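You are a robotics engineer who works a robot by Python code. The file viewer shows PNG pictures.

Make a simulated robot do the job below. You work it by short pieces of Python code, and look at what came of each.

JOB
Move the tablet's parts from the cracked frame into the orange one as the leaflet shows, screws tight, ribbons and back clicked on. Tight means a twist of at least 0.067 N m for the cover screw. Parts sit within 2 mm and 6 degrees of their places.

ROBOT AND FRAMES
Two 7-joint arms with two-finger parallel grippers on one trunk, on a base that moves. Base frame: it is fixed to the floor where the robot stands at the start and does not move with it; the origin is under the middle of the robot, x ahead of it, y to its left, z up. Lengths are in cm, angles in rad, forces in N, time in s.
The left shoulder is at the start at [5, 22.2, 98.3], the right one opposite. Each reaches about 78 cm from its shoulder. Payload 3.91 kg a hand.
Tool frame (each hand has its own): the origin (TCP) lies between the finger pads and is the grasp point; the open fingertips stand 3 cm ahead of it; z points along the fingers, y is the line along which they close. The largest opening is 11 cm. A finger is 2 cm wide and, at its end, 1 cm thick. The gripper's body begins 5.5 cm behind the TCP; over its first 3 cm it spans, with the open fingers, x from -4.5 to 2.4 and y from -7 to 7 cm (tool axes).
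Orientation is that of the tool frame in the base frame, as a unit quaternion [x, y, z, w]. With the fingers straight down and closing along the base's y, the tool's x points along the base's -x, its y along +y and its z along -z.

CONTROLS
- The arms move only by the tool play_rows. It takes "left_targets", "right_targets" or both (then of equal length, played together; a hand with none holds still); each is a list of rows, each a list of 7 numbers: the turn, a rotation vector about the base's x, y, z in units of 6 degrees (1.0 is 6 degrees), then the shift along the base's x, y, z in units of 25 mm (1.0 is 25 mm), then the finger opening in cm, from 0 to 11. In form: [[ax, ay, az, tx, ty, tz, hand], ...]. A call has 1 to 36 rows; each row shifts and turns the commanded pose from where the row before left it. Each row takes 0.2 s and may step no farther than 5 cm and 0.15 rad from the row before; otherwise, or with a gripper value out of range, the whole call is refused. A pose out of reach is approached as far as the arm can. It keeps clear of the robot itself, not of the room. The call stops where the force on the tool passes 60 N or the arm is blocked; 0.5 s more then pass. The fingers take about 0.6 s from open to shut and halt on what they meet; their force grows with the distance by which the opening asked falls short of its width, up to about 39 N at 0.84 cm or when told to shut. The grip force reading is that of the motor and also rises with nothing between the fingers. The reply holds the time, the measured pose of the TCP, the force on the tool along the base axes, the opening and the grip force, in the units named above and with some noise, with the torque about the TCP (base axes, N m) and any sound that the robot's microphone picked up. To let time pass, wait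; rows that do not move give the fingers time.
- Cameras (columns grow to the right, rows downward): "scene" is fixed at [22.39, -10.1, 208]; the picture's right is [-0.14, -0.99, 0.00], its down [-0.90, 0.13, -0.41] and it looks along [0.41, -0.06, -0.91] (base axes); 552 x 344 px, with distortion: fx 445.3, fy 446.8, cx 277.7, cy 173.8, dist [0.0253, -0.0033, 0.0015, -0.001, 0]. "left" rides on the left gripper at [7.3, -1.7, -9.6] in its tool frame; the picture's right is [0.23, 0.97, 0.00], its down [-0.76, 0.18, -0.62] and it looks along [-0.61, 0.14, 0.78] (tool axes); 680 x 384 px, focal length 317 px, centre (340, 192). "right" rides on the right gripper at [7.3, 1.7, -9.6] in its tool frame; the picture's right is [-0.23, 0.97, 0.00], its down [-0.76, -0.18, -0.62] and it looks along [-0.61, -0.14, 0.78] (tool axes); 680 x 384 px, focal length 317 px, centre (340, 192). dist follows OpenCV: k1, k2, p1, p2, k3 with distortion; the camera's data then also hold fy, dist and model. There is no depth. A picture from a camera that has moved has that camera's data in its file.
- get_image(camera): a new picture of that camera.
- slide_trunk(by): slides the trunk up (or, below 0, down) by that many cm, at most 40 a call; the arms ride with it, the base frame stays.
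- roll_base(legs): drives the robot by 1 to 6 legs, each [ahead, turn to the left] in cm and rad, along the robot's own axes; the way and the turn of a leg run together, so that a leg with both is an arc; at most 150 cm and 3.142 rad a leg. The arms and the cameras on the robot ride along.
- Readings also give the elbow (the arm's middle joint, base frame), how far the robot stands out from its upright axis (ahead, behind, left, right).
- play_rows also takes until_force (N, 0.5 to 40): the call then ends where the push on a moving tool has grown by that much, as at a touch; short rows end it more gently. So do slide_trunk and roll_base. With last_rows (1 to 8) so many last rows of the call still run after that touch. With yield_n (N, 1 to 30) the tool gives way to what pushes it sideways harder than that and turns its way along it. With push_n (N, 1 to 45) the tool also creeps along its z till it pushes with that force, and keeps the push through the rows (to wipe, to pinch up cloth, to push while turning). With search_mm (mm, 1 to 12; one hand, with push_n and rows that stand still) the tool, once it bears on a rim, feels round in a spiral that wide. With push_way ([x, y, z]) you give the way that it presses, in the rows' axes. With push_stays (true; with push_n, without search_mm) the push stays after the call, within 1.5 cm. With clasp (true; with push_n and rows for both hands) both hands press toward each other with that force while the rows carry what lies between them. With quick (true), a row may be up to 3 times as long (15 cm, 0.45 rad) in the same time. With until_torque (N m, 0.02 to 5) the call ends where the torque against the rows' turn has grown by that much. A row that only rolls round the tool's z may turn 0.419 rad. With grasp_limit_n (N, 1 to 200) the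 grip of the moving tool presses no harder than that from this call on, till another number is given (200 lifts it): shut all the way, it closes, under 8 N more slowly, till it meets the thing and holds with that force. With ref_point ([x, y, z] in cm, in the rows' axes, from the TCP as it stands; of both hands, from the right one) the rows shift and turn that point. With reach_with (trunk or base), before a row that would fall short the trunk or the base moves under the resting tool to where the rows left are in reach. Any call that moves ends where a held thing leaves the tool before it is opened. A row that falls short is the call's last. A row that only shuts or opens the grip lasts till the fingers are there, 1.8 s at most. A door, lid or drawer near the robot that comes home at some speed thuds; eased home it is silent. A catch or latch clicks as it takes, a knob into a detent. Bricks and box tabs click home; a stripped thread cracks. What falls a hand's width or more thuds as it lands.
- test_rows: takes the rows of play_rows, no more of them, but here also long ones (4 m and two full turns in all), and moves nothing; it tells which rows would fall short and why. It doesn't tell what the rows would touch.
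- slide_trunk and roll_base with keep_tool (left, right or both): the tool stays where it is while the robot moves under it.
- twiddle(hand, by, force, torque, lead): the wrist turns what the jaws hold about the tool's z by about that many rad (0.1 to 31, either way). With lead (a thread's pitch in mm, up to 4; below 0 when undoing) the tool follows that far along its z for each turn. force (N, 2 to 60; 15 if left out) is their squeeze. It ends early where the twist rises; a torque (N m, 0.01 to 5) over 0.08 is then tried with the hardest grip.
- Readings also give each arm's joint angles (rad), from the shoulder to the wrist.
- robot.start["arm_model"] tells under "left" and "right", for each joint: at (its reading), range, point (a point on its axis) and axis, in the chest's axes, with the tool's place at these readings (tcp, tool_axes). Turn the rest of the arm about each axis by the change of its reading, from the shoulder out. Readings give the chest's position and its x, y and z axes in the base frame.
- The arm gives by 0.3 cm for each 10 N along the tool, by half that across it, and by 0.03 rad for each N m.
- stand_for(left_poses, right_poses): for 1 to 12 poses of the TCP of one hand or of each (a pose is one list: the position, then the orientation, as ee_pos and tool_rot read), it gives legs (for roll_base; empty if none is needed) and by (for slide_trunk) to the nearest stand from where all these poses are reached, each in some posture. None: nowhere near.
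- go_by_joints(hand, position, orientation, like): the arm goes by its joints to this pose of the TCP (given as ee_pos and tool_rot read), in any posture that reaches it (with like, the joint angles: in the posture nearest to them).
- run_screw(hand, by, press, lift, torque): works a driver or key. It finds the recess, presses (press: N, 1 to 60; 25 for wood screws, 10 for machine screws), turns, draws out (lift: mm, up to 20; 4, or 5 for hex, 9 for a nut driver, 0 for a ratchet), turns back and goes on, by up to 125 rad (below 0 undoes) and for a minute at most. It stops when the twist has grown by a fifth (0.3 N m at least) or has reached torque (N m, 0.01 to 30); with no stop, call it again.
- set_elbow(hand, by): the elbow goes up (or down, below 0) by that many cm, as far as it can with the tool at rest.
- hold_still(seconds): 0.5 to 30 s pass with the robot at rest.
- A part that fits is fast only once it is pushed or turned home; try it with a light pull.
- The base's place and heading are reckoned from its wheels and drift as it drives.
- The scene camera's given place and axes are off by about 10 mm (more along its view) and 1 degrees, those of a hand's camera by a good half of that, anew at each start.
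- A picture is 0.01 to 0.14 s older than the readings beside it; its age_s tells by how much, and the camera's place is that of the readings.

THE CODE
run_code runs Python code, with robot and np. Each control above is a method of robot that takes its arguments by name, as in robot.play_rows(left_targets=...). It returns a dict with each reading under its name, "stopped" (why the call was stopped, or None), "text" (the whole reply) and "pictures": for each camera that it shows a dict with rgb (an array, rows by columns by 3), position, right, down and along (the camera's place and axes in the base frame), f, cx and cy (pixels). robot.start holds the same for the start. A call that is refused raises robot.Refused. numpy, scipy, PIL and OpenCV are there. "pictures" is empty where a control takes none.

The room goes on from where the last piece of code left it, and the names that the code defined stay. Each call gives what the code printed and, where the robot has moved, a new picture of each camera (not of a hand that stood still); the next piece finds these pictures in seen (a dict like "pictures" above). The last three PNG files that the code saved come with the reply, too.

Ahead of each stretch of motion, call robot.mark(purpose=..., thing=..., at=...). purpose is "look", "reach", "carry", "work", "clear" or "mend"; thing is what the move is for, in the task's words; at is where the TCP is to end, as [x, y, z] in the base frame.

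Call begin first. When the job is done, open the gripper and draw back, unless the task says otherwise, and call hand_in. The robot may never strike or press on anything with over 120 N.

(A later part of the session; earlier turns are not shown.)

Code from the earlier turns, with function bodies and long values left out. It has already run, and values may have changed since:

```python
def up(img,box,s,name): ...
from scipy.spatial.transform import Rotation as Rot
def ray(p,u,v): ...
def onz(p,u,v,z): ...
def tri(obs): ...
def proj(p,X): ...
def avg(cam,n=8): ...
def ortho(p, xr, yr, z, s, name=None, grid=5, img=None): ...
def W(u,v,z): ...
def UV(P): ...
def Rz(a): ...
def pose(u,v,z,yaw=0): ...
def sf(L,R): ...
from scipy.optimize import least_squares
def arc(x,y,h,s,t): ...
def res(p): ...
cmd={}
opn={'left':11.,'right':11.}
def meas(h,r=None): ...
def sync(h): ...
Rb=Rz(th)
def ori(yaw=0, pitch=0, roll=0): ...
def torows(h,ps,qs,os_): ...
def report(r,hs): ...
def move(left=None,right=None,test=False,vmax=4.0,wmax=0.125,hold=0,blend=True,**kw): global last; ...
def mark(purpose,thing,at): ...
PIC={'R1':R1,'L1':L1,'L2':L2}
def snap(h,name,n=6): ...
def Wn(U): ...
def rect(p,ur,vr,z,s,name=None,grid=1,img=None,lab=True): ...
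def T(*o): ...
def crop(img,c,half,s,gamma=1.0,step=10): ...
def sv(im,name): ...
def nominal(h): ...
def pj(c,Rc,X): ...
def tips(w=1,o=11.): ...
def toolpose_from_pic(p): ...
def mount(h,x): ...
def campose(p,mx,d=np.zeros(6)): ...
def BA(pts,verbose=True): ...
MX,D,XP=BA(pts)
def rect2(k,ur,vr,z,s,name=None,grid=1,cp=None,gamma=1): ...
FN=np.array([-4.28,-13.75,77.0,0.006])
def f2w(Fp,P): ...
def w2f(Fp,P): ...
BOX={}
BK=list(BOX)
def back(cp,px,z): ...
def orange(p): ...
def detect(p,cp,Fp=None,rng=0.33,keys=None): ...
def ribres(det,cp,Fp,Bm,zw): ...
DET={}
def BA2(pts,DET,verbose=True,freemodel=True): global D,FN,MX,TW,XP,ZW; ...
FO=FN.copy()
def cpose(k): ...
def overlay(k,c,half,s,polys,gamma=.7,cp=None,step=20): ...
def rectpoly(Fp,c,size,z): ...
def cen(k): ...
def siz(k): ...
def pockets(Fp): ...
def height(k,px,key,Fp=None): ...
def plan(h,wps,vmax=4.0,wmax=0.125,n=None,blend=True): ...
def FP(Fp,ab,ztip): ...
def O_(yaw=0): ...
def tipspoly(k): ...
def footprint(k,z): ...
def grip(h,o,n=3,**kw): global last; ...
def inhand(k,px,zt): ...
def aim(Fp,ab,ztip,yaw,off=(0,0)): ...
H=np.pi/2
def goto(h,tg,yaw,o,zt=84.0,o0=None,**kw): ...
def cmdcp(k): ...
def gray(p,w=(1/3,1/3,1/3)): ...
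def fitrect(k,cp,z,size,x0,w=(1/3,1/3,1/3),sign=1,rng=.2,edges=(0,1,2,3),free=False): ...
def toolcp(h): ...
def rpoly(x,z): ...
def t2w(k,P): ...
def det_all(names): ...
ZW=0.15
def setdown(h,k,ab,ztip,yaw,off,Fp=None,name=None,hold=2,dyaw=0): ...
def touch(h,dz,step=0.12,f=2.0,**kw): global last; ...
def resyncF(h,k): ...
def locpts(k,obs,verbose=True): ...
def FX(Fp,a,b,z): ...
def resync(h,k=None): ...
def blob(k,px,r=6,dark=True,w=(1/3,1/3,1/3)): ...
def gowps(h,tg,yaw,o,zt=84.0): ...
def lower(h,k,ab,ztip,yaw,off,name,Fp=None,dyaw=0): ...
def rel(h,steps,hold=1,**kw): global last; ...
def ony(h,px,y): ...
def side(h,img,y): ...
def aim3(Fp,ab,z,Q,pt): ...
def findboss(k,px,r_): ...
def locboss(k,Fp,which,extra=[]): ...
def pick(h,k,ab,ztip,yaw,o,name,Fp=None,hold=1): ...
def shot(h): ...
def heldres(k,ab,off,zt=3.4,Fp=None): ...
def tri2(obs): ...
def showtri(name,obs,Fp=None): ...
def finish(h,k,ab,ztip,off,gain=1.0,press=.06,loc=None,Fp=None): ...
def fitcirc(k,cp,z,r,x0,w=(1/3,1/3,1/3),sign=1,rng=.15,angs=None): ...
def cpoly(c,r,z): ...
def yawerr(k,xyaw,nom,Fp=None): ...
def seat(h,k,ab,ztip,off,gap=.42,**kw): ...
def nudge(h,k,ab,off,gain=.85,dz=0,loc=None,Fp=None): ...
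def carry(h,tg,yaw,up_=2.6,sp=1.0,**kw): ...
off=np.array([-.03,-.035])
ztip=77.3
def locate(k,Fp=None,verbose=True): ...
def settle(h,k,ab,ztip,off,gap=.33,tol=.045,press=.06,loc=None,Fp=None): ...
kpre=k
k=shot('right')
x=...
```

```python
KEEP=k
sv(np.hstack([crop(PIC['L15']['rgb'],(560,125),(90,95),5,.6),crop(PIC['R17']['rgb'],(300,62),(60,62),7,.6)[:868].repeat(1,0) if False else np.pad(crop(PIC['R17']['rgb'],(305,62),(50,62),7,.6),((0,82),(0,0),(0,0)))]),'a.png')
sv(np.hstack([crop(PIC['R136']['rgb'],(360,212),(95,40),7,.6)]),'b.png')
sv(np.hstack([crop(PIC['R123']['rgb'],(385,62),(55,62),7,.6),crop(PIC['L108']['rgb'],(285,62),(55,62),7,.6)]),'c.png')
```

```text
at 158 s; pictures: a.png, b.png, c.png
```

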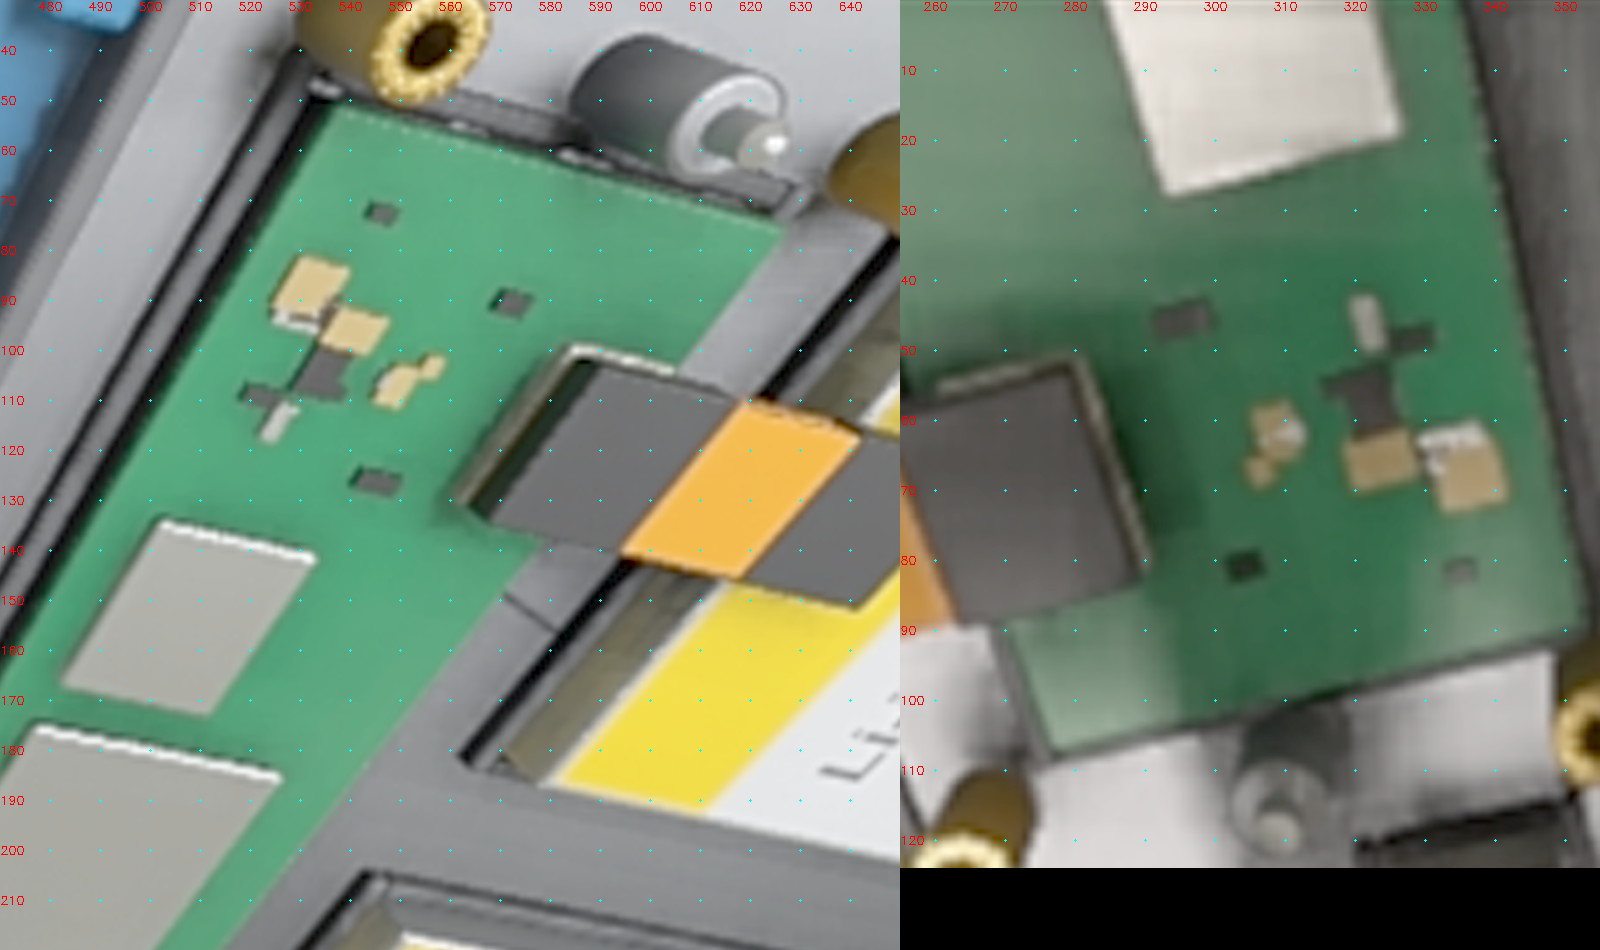

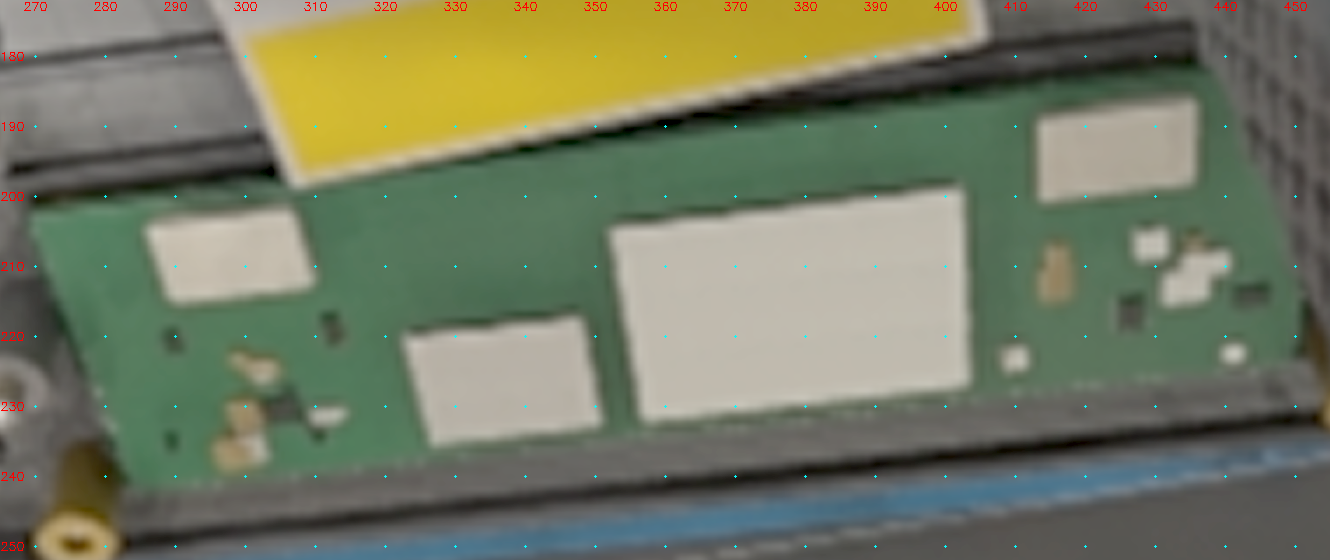

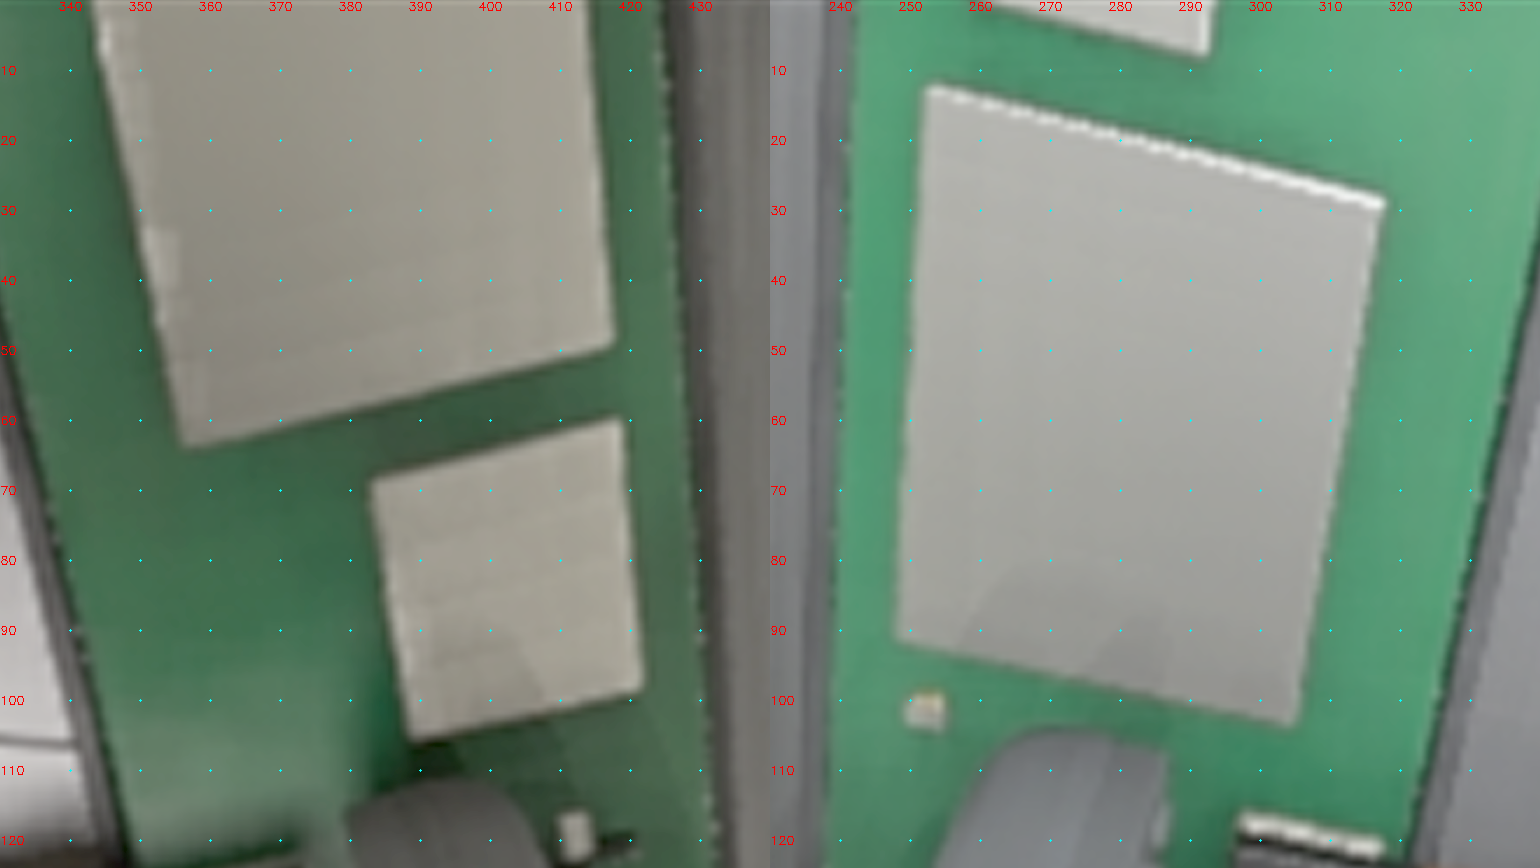

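```python
showtri('board far/-v',[('L15',536.3,51),('R17',352.7,90.3)])
showtri('board near/-v',[('L15',627.5,76.2),('R17',277.7,107.5)])
showtri('chip1',[('L15',572.3,90.4),('R17',304.3,80.8),('R136',289.8,220.4)])
showtri('chip2',[('L15',546.3,72.5),('R17',335,81.4),('R136',289.6,234.8)])
showtri('chip3',[('L15',545,126.3),('R17',295.2,45.2),('R136',312.4,218.8)])
showtri('small shield near/-v',[('L15',533.3,141.5),('R17',293.2,28),('R136',322.3,219.7),('R123',388.7,106)])
showtri('big shield near/-v',[('L15',526.2,185.3),('R136',351.8,204.3),('R123',355.8,64),('L108',317.8,28.5)])
print('sockets',w2f(FO,back(cpose('R136'),[(285.5,204.3),(307,201.3),(310.3,212.7),(289,215.7),(413,188.7),(436,185.7),(436,198.3),(413.3,201)],77.5))[:,:2].ravel())
# wall cross-section seen from the side, new frame
for kk_ in ['R12','L11']:
    cp=cpose(kk_);print(kk_,'cam a',w2f(FN,cp[0])[0])
im=np.hstack([crop(PIC['R12']['rgb'],(370,40),(25,35),10,.7),crop(PIC['L11']['rgb'],(295,40),(25,35),10,.7),crop(PIC['R3']['rgb'],(390,205),(25,35),10,.7)]);sv(im,'a.png')
```

```text
board far/-v [ 6.562 -5.544 77.253] 0.014
board near/-v [ 3.008 -5.53  77.311] 0.013
chip1 [ 4.594 -4.615 77.369] 0.048
chip2 [ 5.889 -4.958 77.36 ] 0.045
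chip3 [ 4.668 -3.15  77.373] 0.04
small shield near/-v [ 4.792 -2.515 77.458] 0.024
big shield near/-v [ 3.777 -0.486 77.465] 0.06
sockets [ 3.141 -4.451  3.106 -3.123  4.043 -3.122  4.089 -4.479  3.105  3.133  3.085  4.438  4.049  4.474  4.056  3.144]
R12 cam a [ 7.271 -2.624 13.106]
L11 cam a [ 6.702  3.085 12.97 ]
at 158 s; pictures: a.png
```

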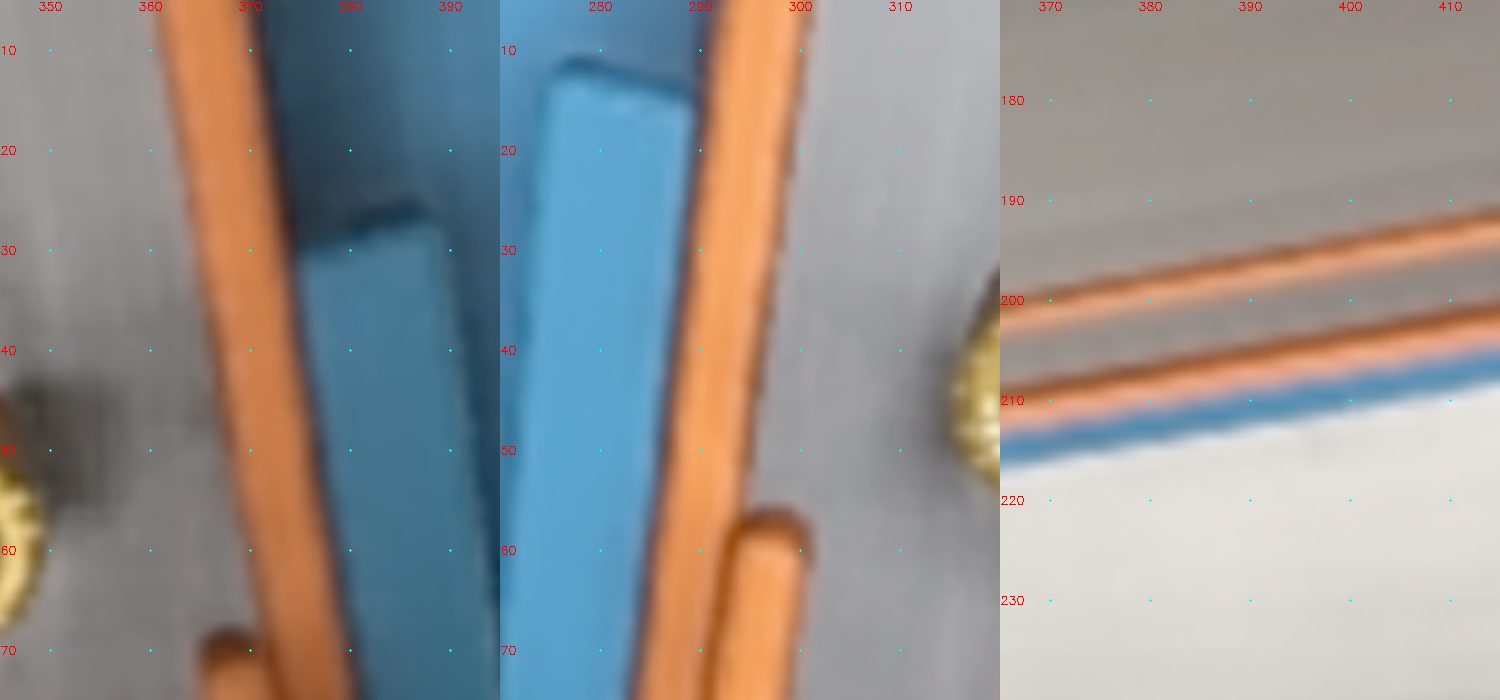

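```python
resync('right',KEEP)
tg=FP(FO,(4.74,.15),78.5)
mark('reach','main board',FP(FO,(4.74,.15),77.35))
move(right=gowps('right',tg,-H,4.3,zt=83.2),hold=1,wmax=.14)
k=shot('right');t,Rt=locboss(k,FO,[0,1,2,3])
sv(overlay(k,(335,120),(150,120),5,pockets(FO)+footprint(k,77.3)+[(rectpoly(FO,(4.8,0),(3.6,11),77.32),(0,0,255))],.7),'a.png')
```

```text
t=161.6 stop=None
 right uvz=[ 0.658 14.491 81.56 ] err=[0.049 0.084 0.06 ] rerr=[-0.009  0.002 -0.   ] F=[-0.3  0.1 -0.4] T=[0.04 0.   0.02] op=4.37 g=0.1 j=[ 1.71 -0.2  -1.66  1.26 -1.4   1.5  -0.11]
  >> right joints allow a turn about the tool's z of: [3.142, -2.793]
[array([391.989, 224.013]), array([320.852, 236.256]), array([231.755,  18.886])]
R142 res px [ 0.1 -0.1 -0.1  0.   0.1 -0. ] d [ 0.072  0.053 -0.086  0.    -0.    -0.   ] 
  tcp [ 0.675 14.537 81.438] minus cmd [ 0.066  0.129 -0.062]
at 162 s; pictures: scene, right, a.png
```

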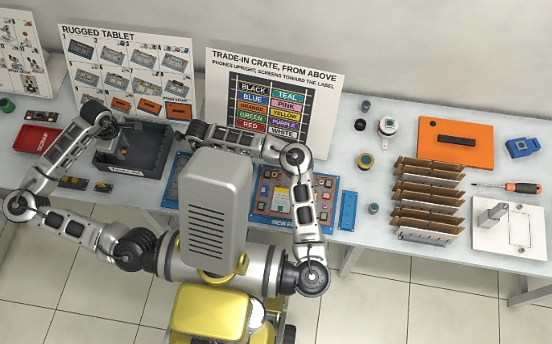

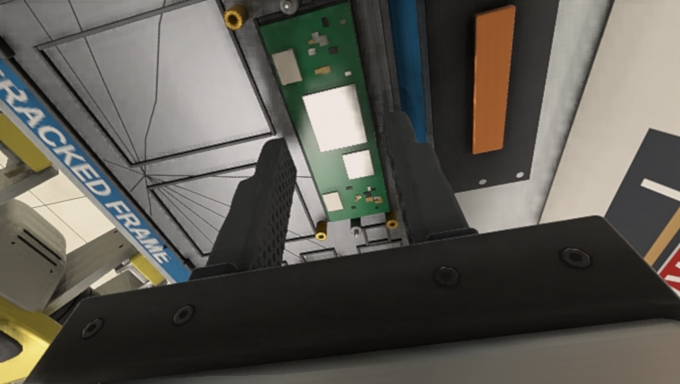

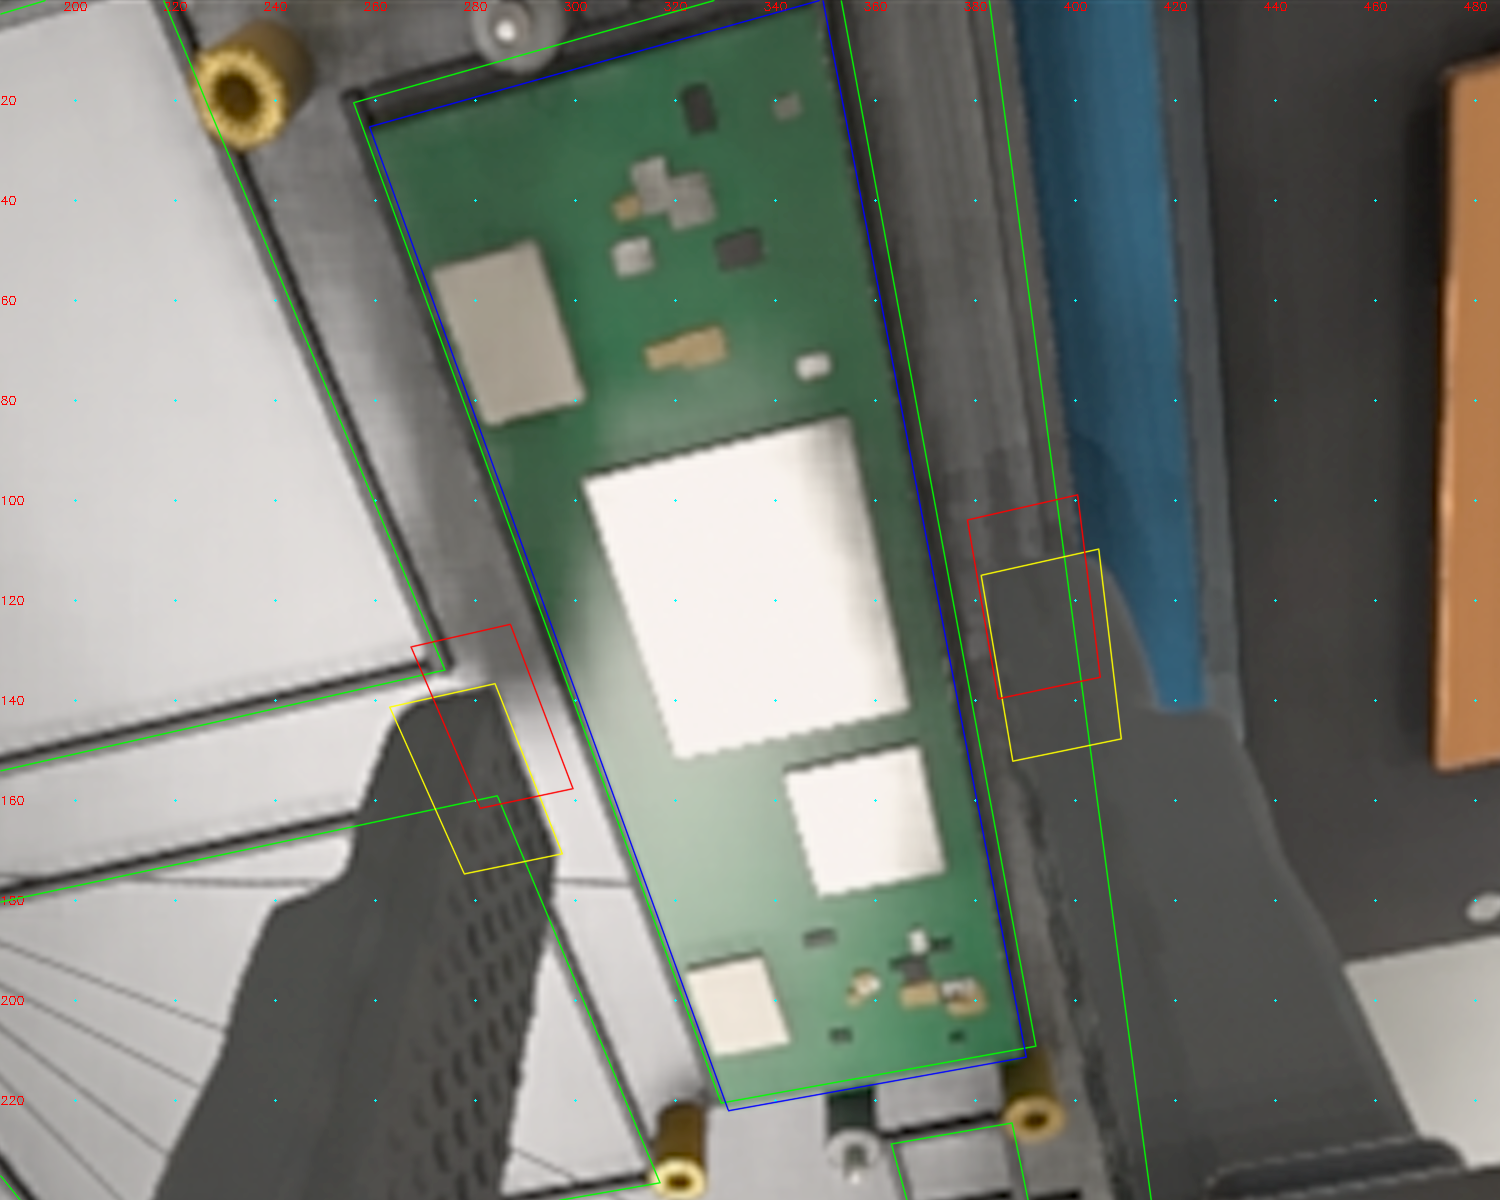

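```python
resync('right',k)
rel('right',[(-.04,-.03,-.35),(-.03,-.03,-.35),(0,0,-.27),(0,0,-.18)],hold=1)
k=shot('right');t,Rt=locboss(k,FO,[0,1,3])
grip('right',3.72)
k=shot('right');t,Rt=locboss(k,FO,[0,1,3]);print(w2f(FO,t))
sv(overlay(k,(335,120),(120,120),5,pockets(FO)+footprint(k,77.3)+[(rectpoly(FO,(4.8,0),(3.6,11),77.32),(0,0,255))],.7),'a.png')
```

```text
t=162.6 stop=None
 right uvz=[ 0.508 14.37  80.38 ] err=[-0.097 -0.107  0.092] rerr=[-0.006 -0.001 -0.   ] F=[0.1 0.7 0.2] T=[0.01 0.08 0.01] op=4.37 g=0.0 j=[ 1.7  -0.2  -1.68  1.27 -1.42  1.48 -0.1 ]
  >> right joints allow a turn about the tool's z of: [3.142, -2.793]
[array([395.138, 236.721]), array([320.329, 249.248]), array([224.726,  23.004])]
R143 res px [ 0.1 -0.   0.1 -0.  -0.  -0. ] d [ 0.132  0.104 -0.007  0.    -0.     0.001] 
  tcp [ 0.623 14.478 80.379] minus cmd [0.019 0.002 0.091]
t=163.6 stop=None
 right uvz=[ 0.495 14.377 80.38 ] err=[-0.11  -0.1    0.092] rerr=[-0.001 -0.002 -0.   ] F=[-0.5 -0.7 -0.5] T=[ 0.01 -0.03  0.03] op=3.74 g=0.1 j=[ 1.7  -0.2  -1.68  1.28 -1.42  1.48 -0.1 ]
  >> right joints allow a turn about the tool's z of: [3.142, -2.793]
[array([391.706, 231.967]), array([320.871, 250.339]), array([225.894,  23.964])]
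R144 res px [ 1.9  2.6 -1.2 -2.9 -0.3  0.1] d [ 0.222  0.148  0.268  0.    -0.005 -0.   ] 
  tcp [ 0.683 14.531 80.636] minus cmd [0.078 0.054 0.347]
[[4.813 0.274 3.631]]
at 164 s; pictures: scene, right, a.png
```

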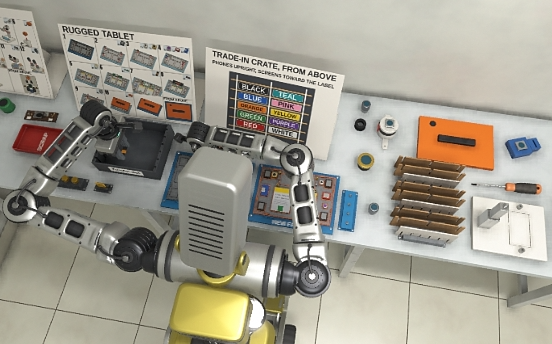

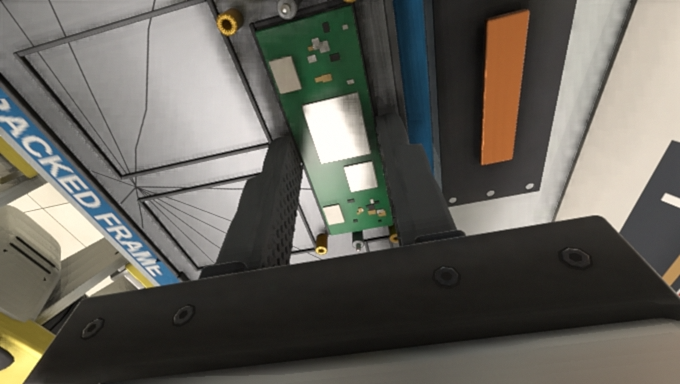

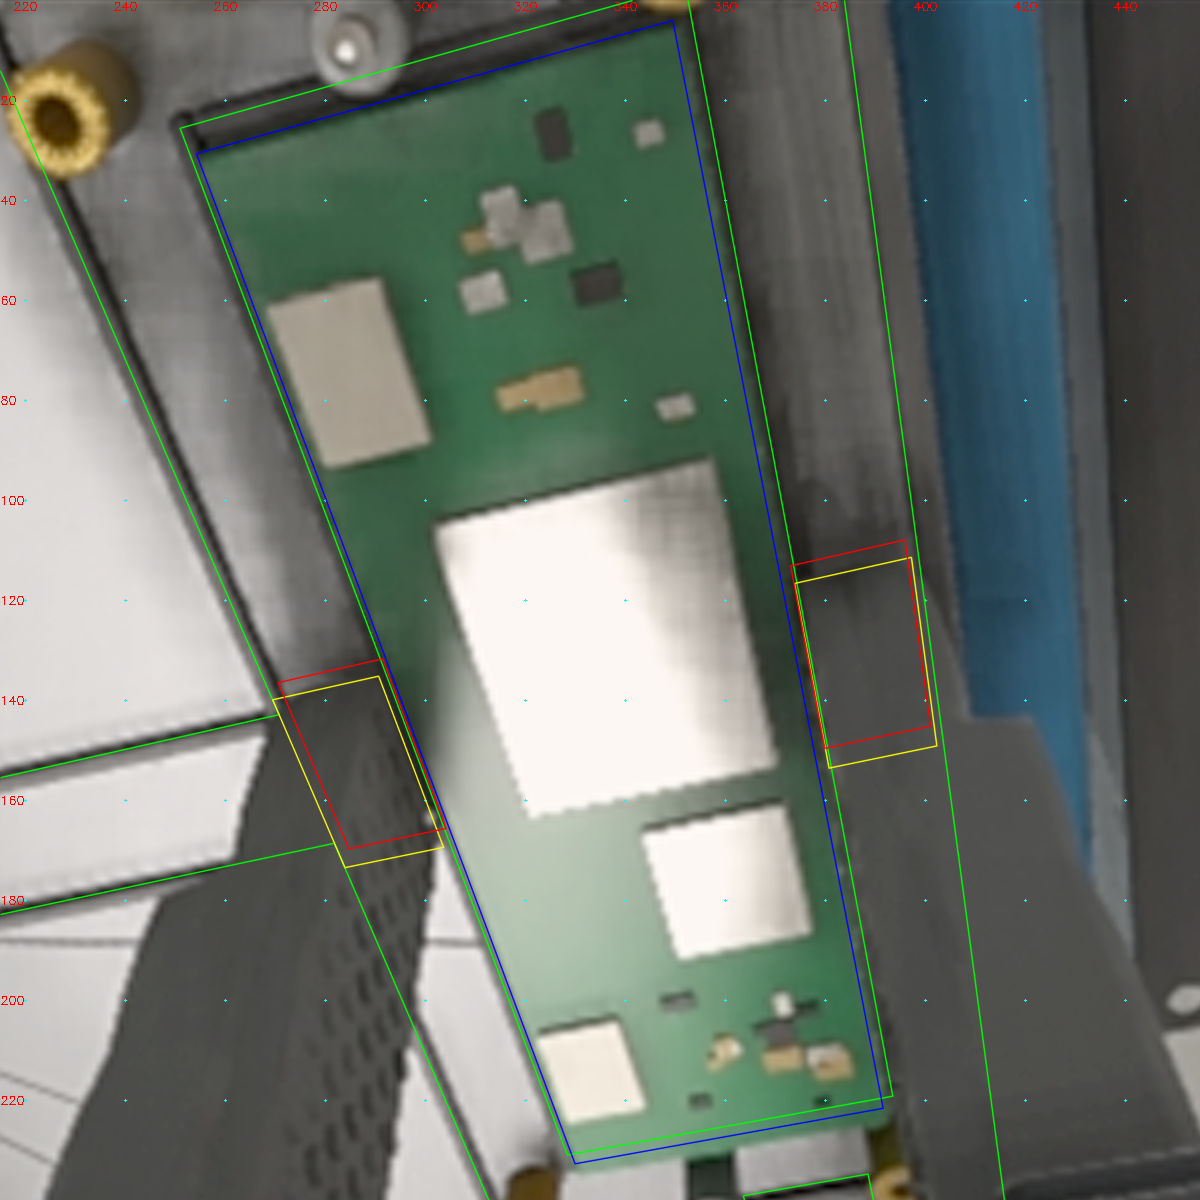

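```python
r=robot.play_rows(right_targets=[[0,0,0,0,0,-.08/2.5,3.72],[0,0,0,0,0,0,3.17],[0,0,0,0,0,0,3.17],[0,0,0,0,0,0,3.17]]);last=r;opn['right']=3.17;cmd['right']=(cmd['right'][0]-[0,0,.08],cmd['right'][1]);report(r,['right'])
k=shot('right');t,Rt=locboss(k,FO,[1,3]);ztip=t[2]-3
ZBD=77.32;zt=3-(ZBD-ztip)
x=fitrect(k,toolcp('right'),zt,(11,3.6),[-.22,-.03,0],w=(-.5,1,-.5),free=True,rng=.2);off=x[:2].copy();xb=x.copy()
print('part in old frame',w2f(FO,t2w(k,[*off,zt]))[0][:2]-[4.8,0])
sv(overlay(k,(335,120),(120,120),5,[(t2w(k,rpoly(x,zt)),(255,0,0))],.7),'a.png')
```

```text
t=164.7 stop=None
 right uvz=[ 0.532 14.325 80.34 ] err=[-0.072 -0.151  0.132] rerr=[ 0.  0. -0.] F=[0.1 1.4 0.3] T=[0.03 0.02 0.01] op=3.52 g=15.5 j=[ 1.7  -0.19 -1.68  1.28 -1.42  1.48 -0.1 ]
  >> right joints allow a turn about the tool's z of: [3.142, -2.793]
[array([319.932, 250.462]), array([224.299,  22.895])]
R145 res px [ 0.1  0.  -0.  -0.1] d [ 0.116  0.112 -0.025  0.    -0.     0.   ] 
  tcp [ 0.631 14.455 80.327] minus cmd [ 0.027 -0.022  0.119]
fit R145 [-0.198 -0.034  0.008 10.946  3.591] n 45 med res 0.0059
part in old frame [-0.067  0.001]
at 165 s; pictures: scene, a.png
```

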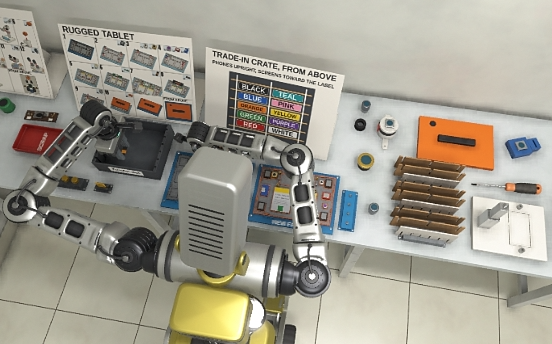

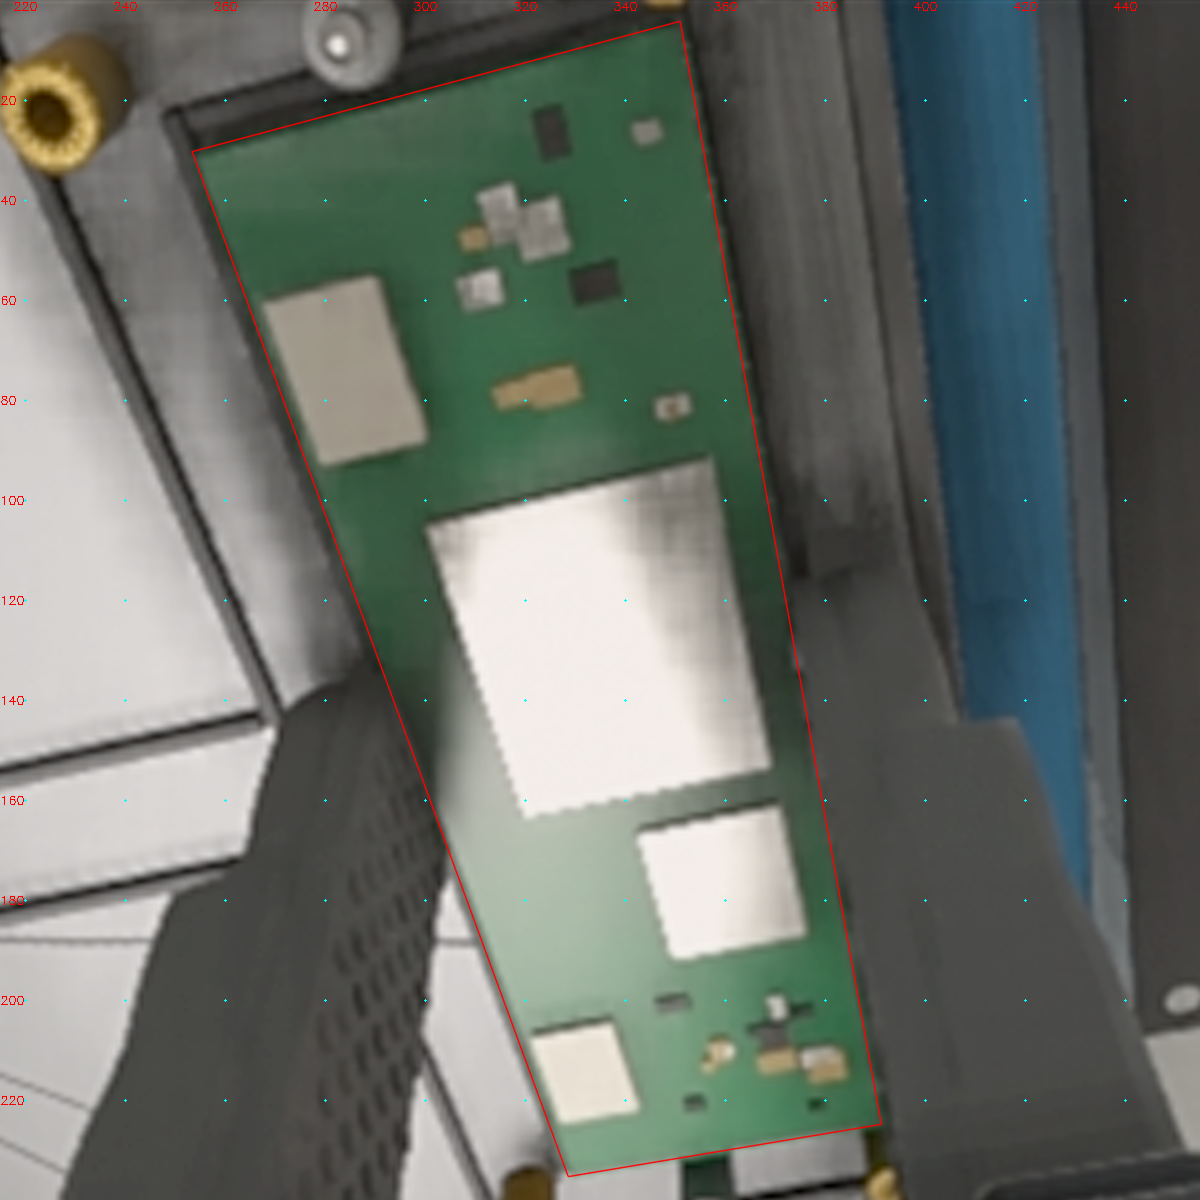

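```python
resync('right',k)
def carry2(h,tg,yaw,v0,v1,top,sp=.75,**kw):
    p0=cmd[h][0];d=tg-p0;d[2]=0;e=d/np.linalg.norm(d);Z=np.array([0,0,1.])
    b=p0+e*2.5;b[2]=top;c=tg-e*2.5;c[2]=top
    return move(**{h:[(p0+Z*v0,None,None,1.1*sp),(b,None,None,2.2*sp),(c,O_(yaw),None,3.8*sp),(tg+Z*v1,None,None,2.0*sp),(tg,None,None,.9*sp)]},**kw)
mark('carry','main board',aim(FN,(4.8,0),ztip,-H,off))
r=carry2('right',aim(FN,(4.8,0),ztip+1.25,-H,off),-H,1.9,.9,83.6,hold=1)
k=shot('right');t,Rt=locate(k)
x=fitrect(k,toolcp('right'),zt,(11,3.6),[*off,0],w=(-.5,1,-.5),free=True,rng=.2);off=x[:2].copy()
print(heldres(k,np.array([4.8,0]),off),'yaw',yawerr(k,x[2],0))
sv(overlay(k,(335,120),(120,120),5,[(t2w(k,rpoly(x,zt)),(255,0,0))]+pockets(FN),.7),'a.png')
```

```text
t=168.5 stop=None
 right uvz=[  0.545 -13.72   81.61 ] err=[-0.006 -0.176  0.033] rerr=[ 0.  0. -0.] F=[ 0.2  0.6 -0.4] T=[-0.01  0.02  0.04] op=3.52 g=15.2 j=[ 1.75  0.75 -1.71  2.02 -1.46  1.5  -0.3 ]
  >> right joints allow a turn about the tool's z of: [3.316, -2.618]
R146 n 94 rms 0.0052 d [ 0.056  0.158 -0.042 -0.001 -0.001  0.   ] sd [0.011 0.01  0.024] 
  tcp [  0.545 -13.533  81.537] minus cmd [-0.006  0.012 -0.041] rot [-0.001 -0.002 -0.   ]
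fit R146 [-0.206 -0.019  0.008 10.972  3.557] n 47 med res 0.0081
(array([0.016, 0.001]), np.float64(78.53666236480258)) yaw -0.008126851862005235
at 169 s; pictures: scene, right, a.png
```

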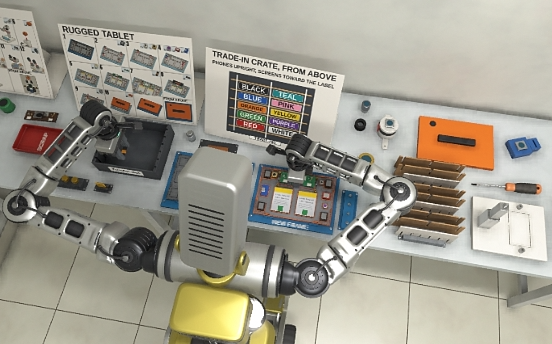

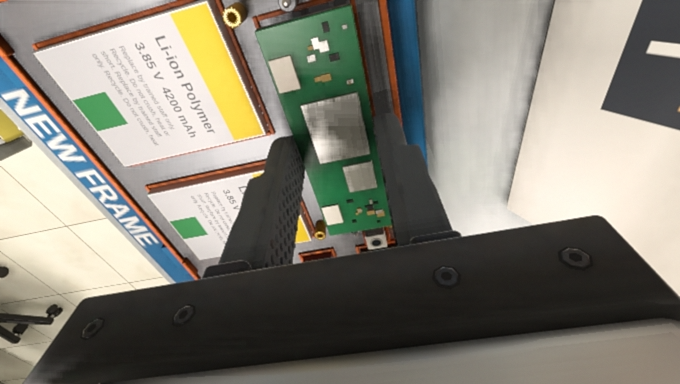

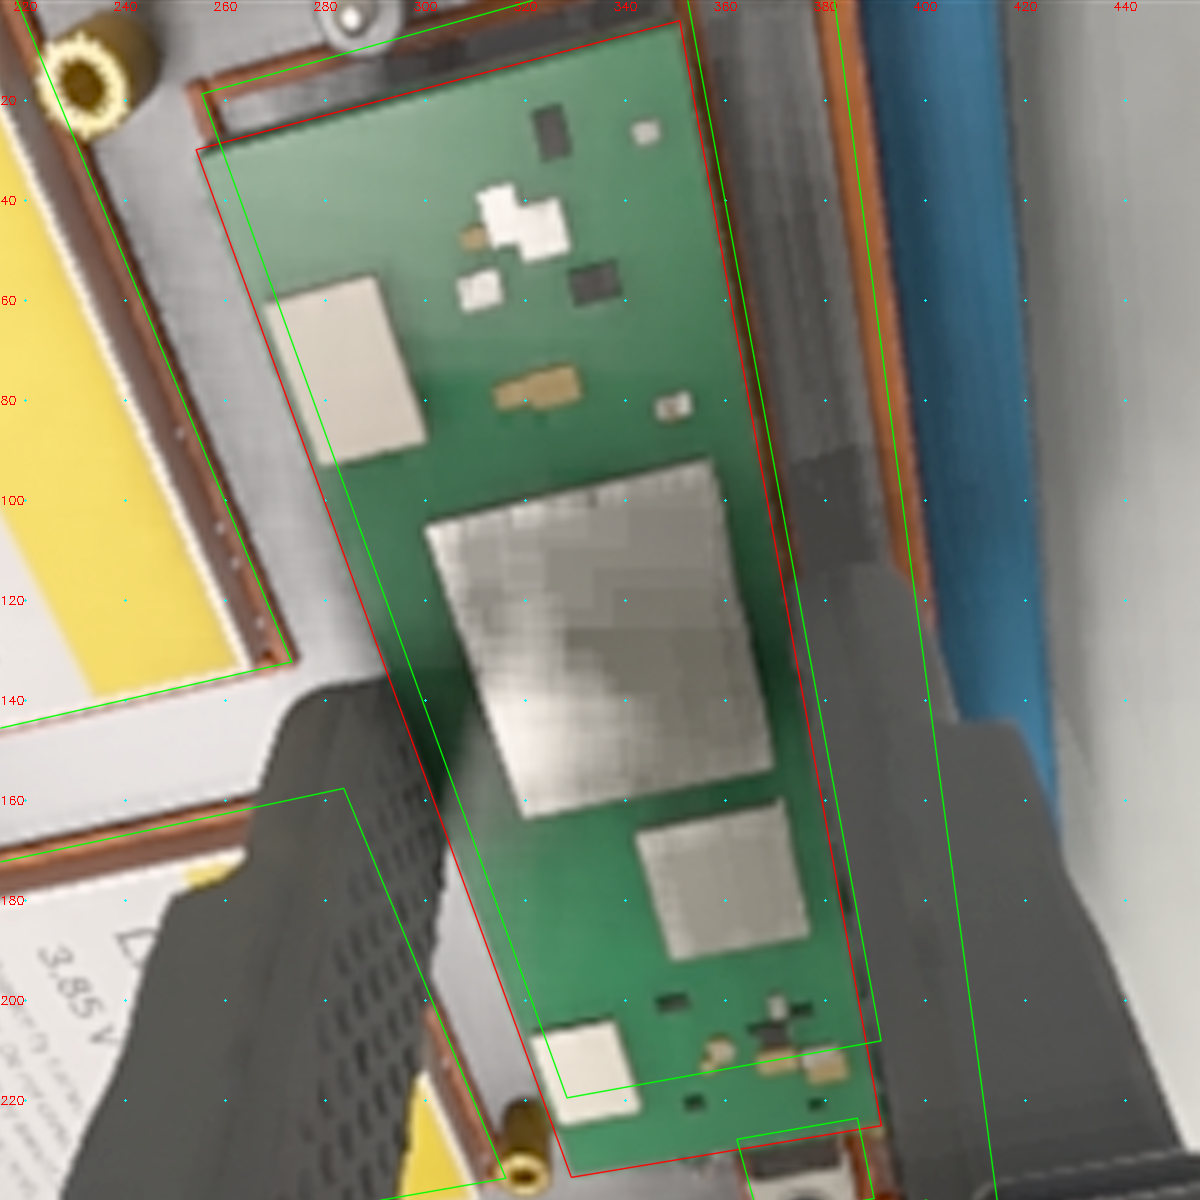

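```python
def rel(h,steps,hold=1,dyaw=0,**kw):
    global last
    rows=[[0,0,0]+[float(x) for x in Rb.apply(s)/2.5]+[opn[h]] for s in steps]+[[0.]*6+[opn[h]]]*hold
    rows[0][2]=float(dyaw/np.radians(6))
    r=robot.play_rows(**{h+'_targets':rows},**kw);last=r
    cmd[h]=(cmd[h][0]+Rb.apply(np.sum(steps,0)),Rz(dyaw)*cmd[h][1]);report(r,[h]);return r
off=np.array([-.205,-.025]);resync('right',k)
rel('right',[(0,0,-.2),(0,0,-.25),(0,0,-.22),(0,0,-.14)],dyaw=.007)
k=shot('right');locate(k);e,z=heldres(k,np.array([4.8,0]),off);ye=yawerr(k,.008,0);print(e,z-ztip,'yaw',ye)
if np.abs(e).max()+5.5*abs(ye)<.075:
    k=finish('right',k,(4.8,0),ztip,off,gain=.7);print('yaw',yawerr(k,.008,0))
sv(overlay(k,(335,120),(120,120),5,pockets(FN),.7),'a.png')
```

```text
t=169.6 stop=None
 right uvz=[  0.452 -13.593  80.81 ] err=[-0.093 -0.059  0.083] rerr=[-0.001 -0.002 -0.   ] F=[ 0.7 -0.2 -0.1] T=[-0.01 -0.   -0.01] op=3.52 g=15.2 j=[ 1.74  0.74 -1.72  2.02 -1.48  1.49 -0.31]
  >> right joints allow a turn about the tool's z of: [3.316, -2.618]
R147 n 93 rms 0.0064 d [ 0.117  0.052 -0.033  0.     0.002  0.001] sd [0.009 0.009 0.023] 
  tcp [  0.561 -13.546  80.756] minus cmd [ 0.016 -0.012  0.03 ] rot [-0.001  0.     0.001]
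[ 0.019 -0.011] 0.42907209069687724 yaw 0.0003968250100125914
t=170.9 stop=None
 right uvz=[  0.473 -13.691  80.48 ] err=[-0.074 -0.153  0.213] rerr=[ 0.    -0.003 -0.   ] F=[-1.4 -0.6  2.4] T=[-0.02  0.02 -0.07] op=3.52 g=15.4 j=[ 1.73  0.74 -1.72  2.02 -1.49  1.48 -0.3 ]
  >> right joints allow a turn about the tool's z of: [3.316, -2.618]
R148 DOWN off by [-0.001  0.042] tip above seat -0.09
yaw -0.00043580554338529254
at 171 s; pictures: scene, right, a.png
```

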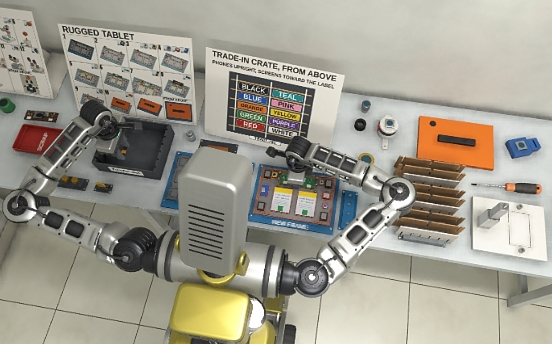

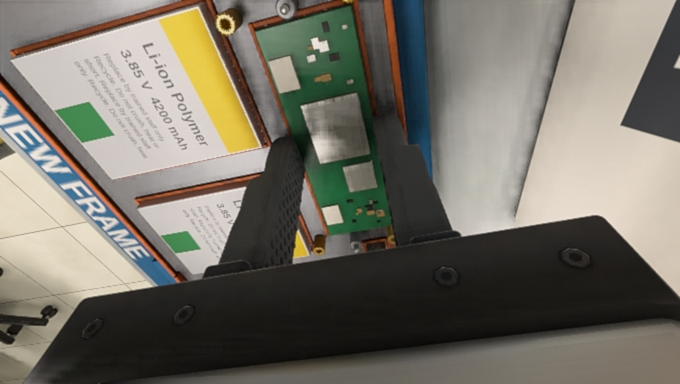

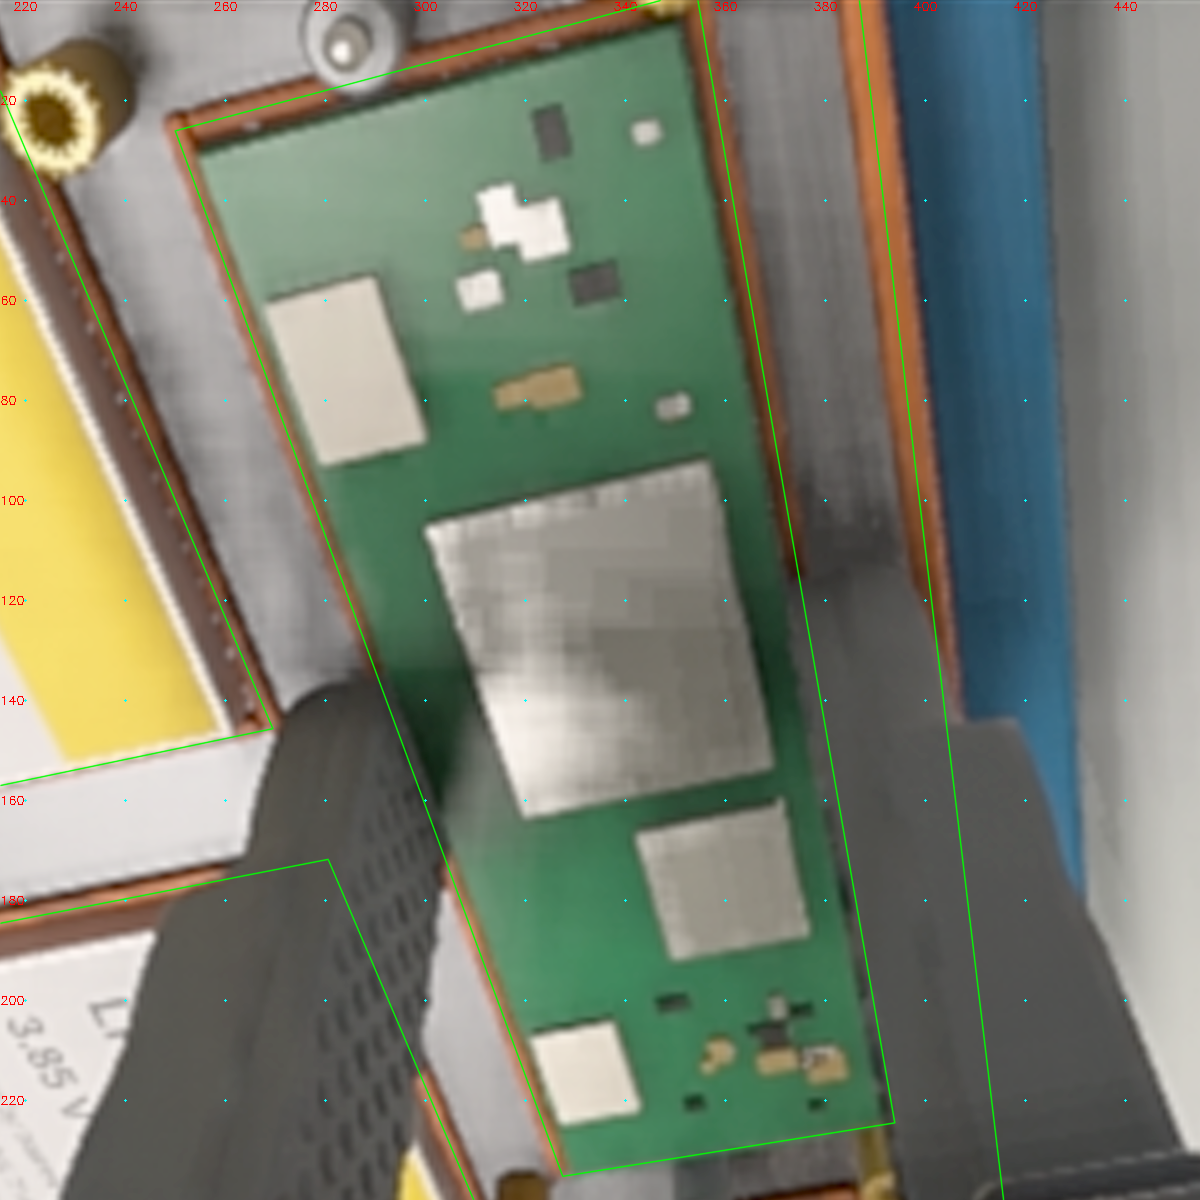

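```python
import inspect
k=shot('right'); print(k)
from PIL import Image
Image.fromarray(PIC[k]['rgb'].astype(np.uint8)).resize((1360,768),Image.LANCZOS).save('/tmp/a.png')
print(PIC[k].keys())
```

```text
R149
dict_keys(['position', 'right', 'down', 'along', 'f', 'cx', 'cy', 'age_s', 'rgb', 'hand', 'tcp', 'cmd', 'open'])
at 171 s; pictures: a.png
```

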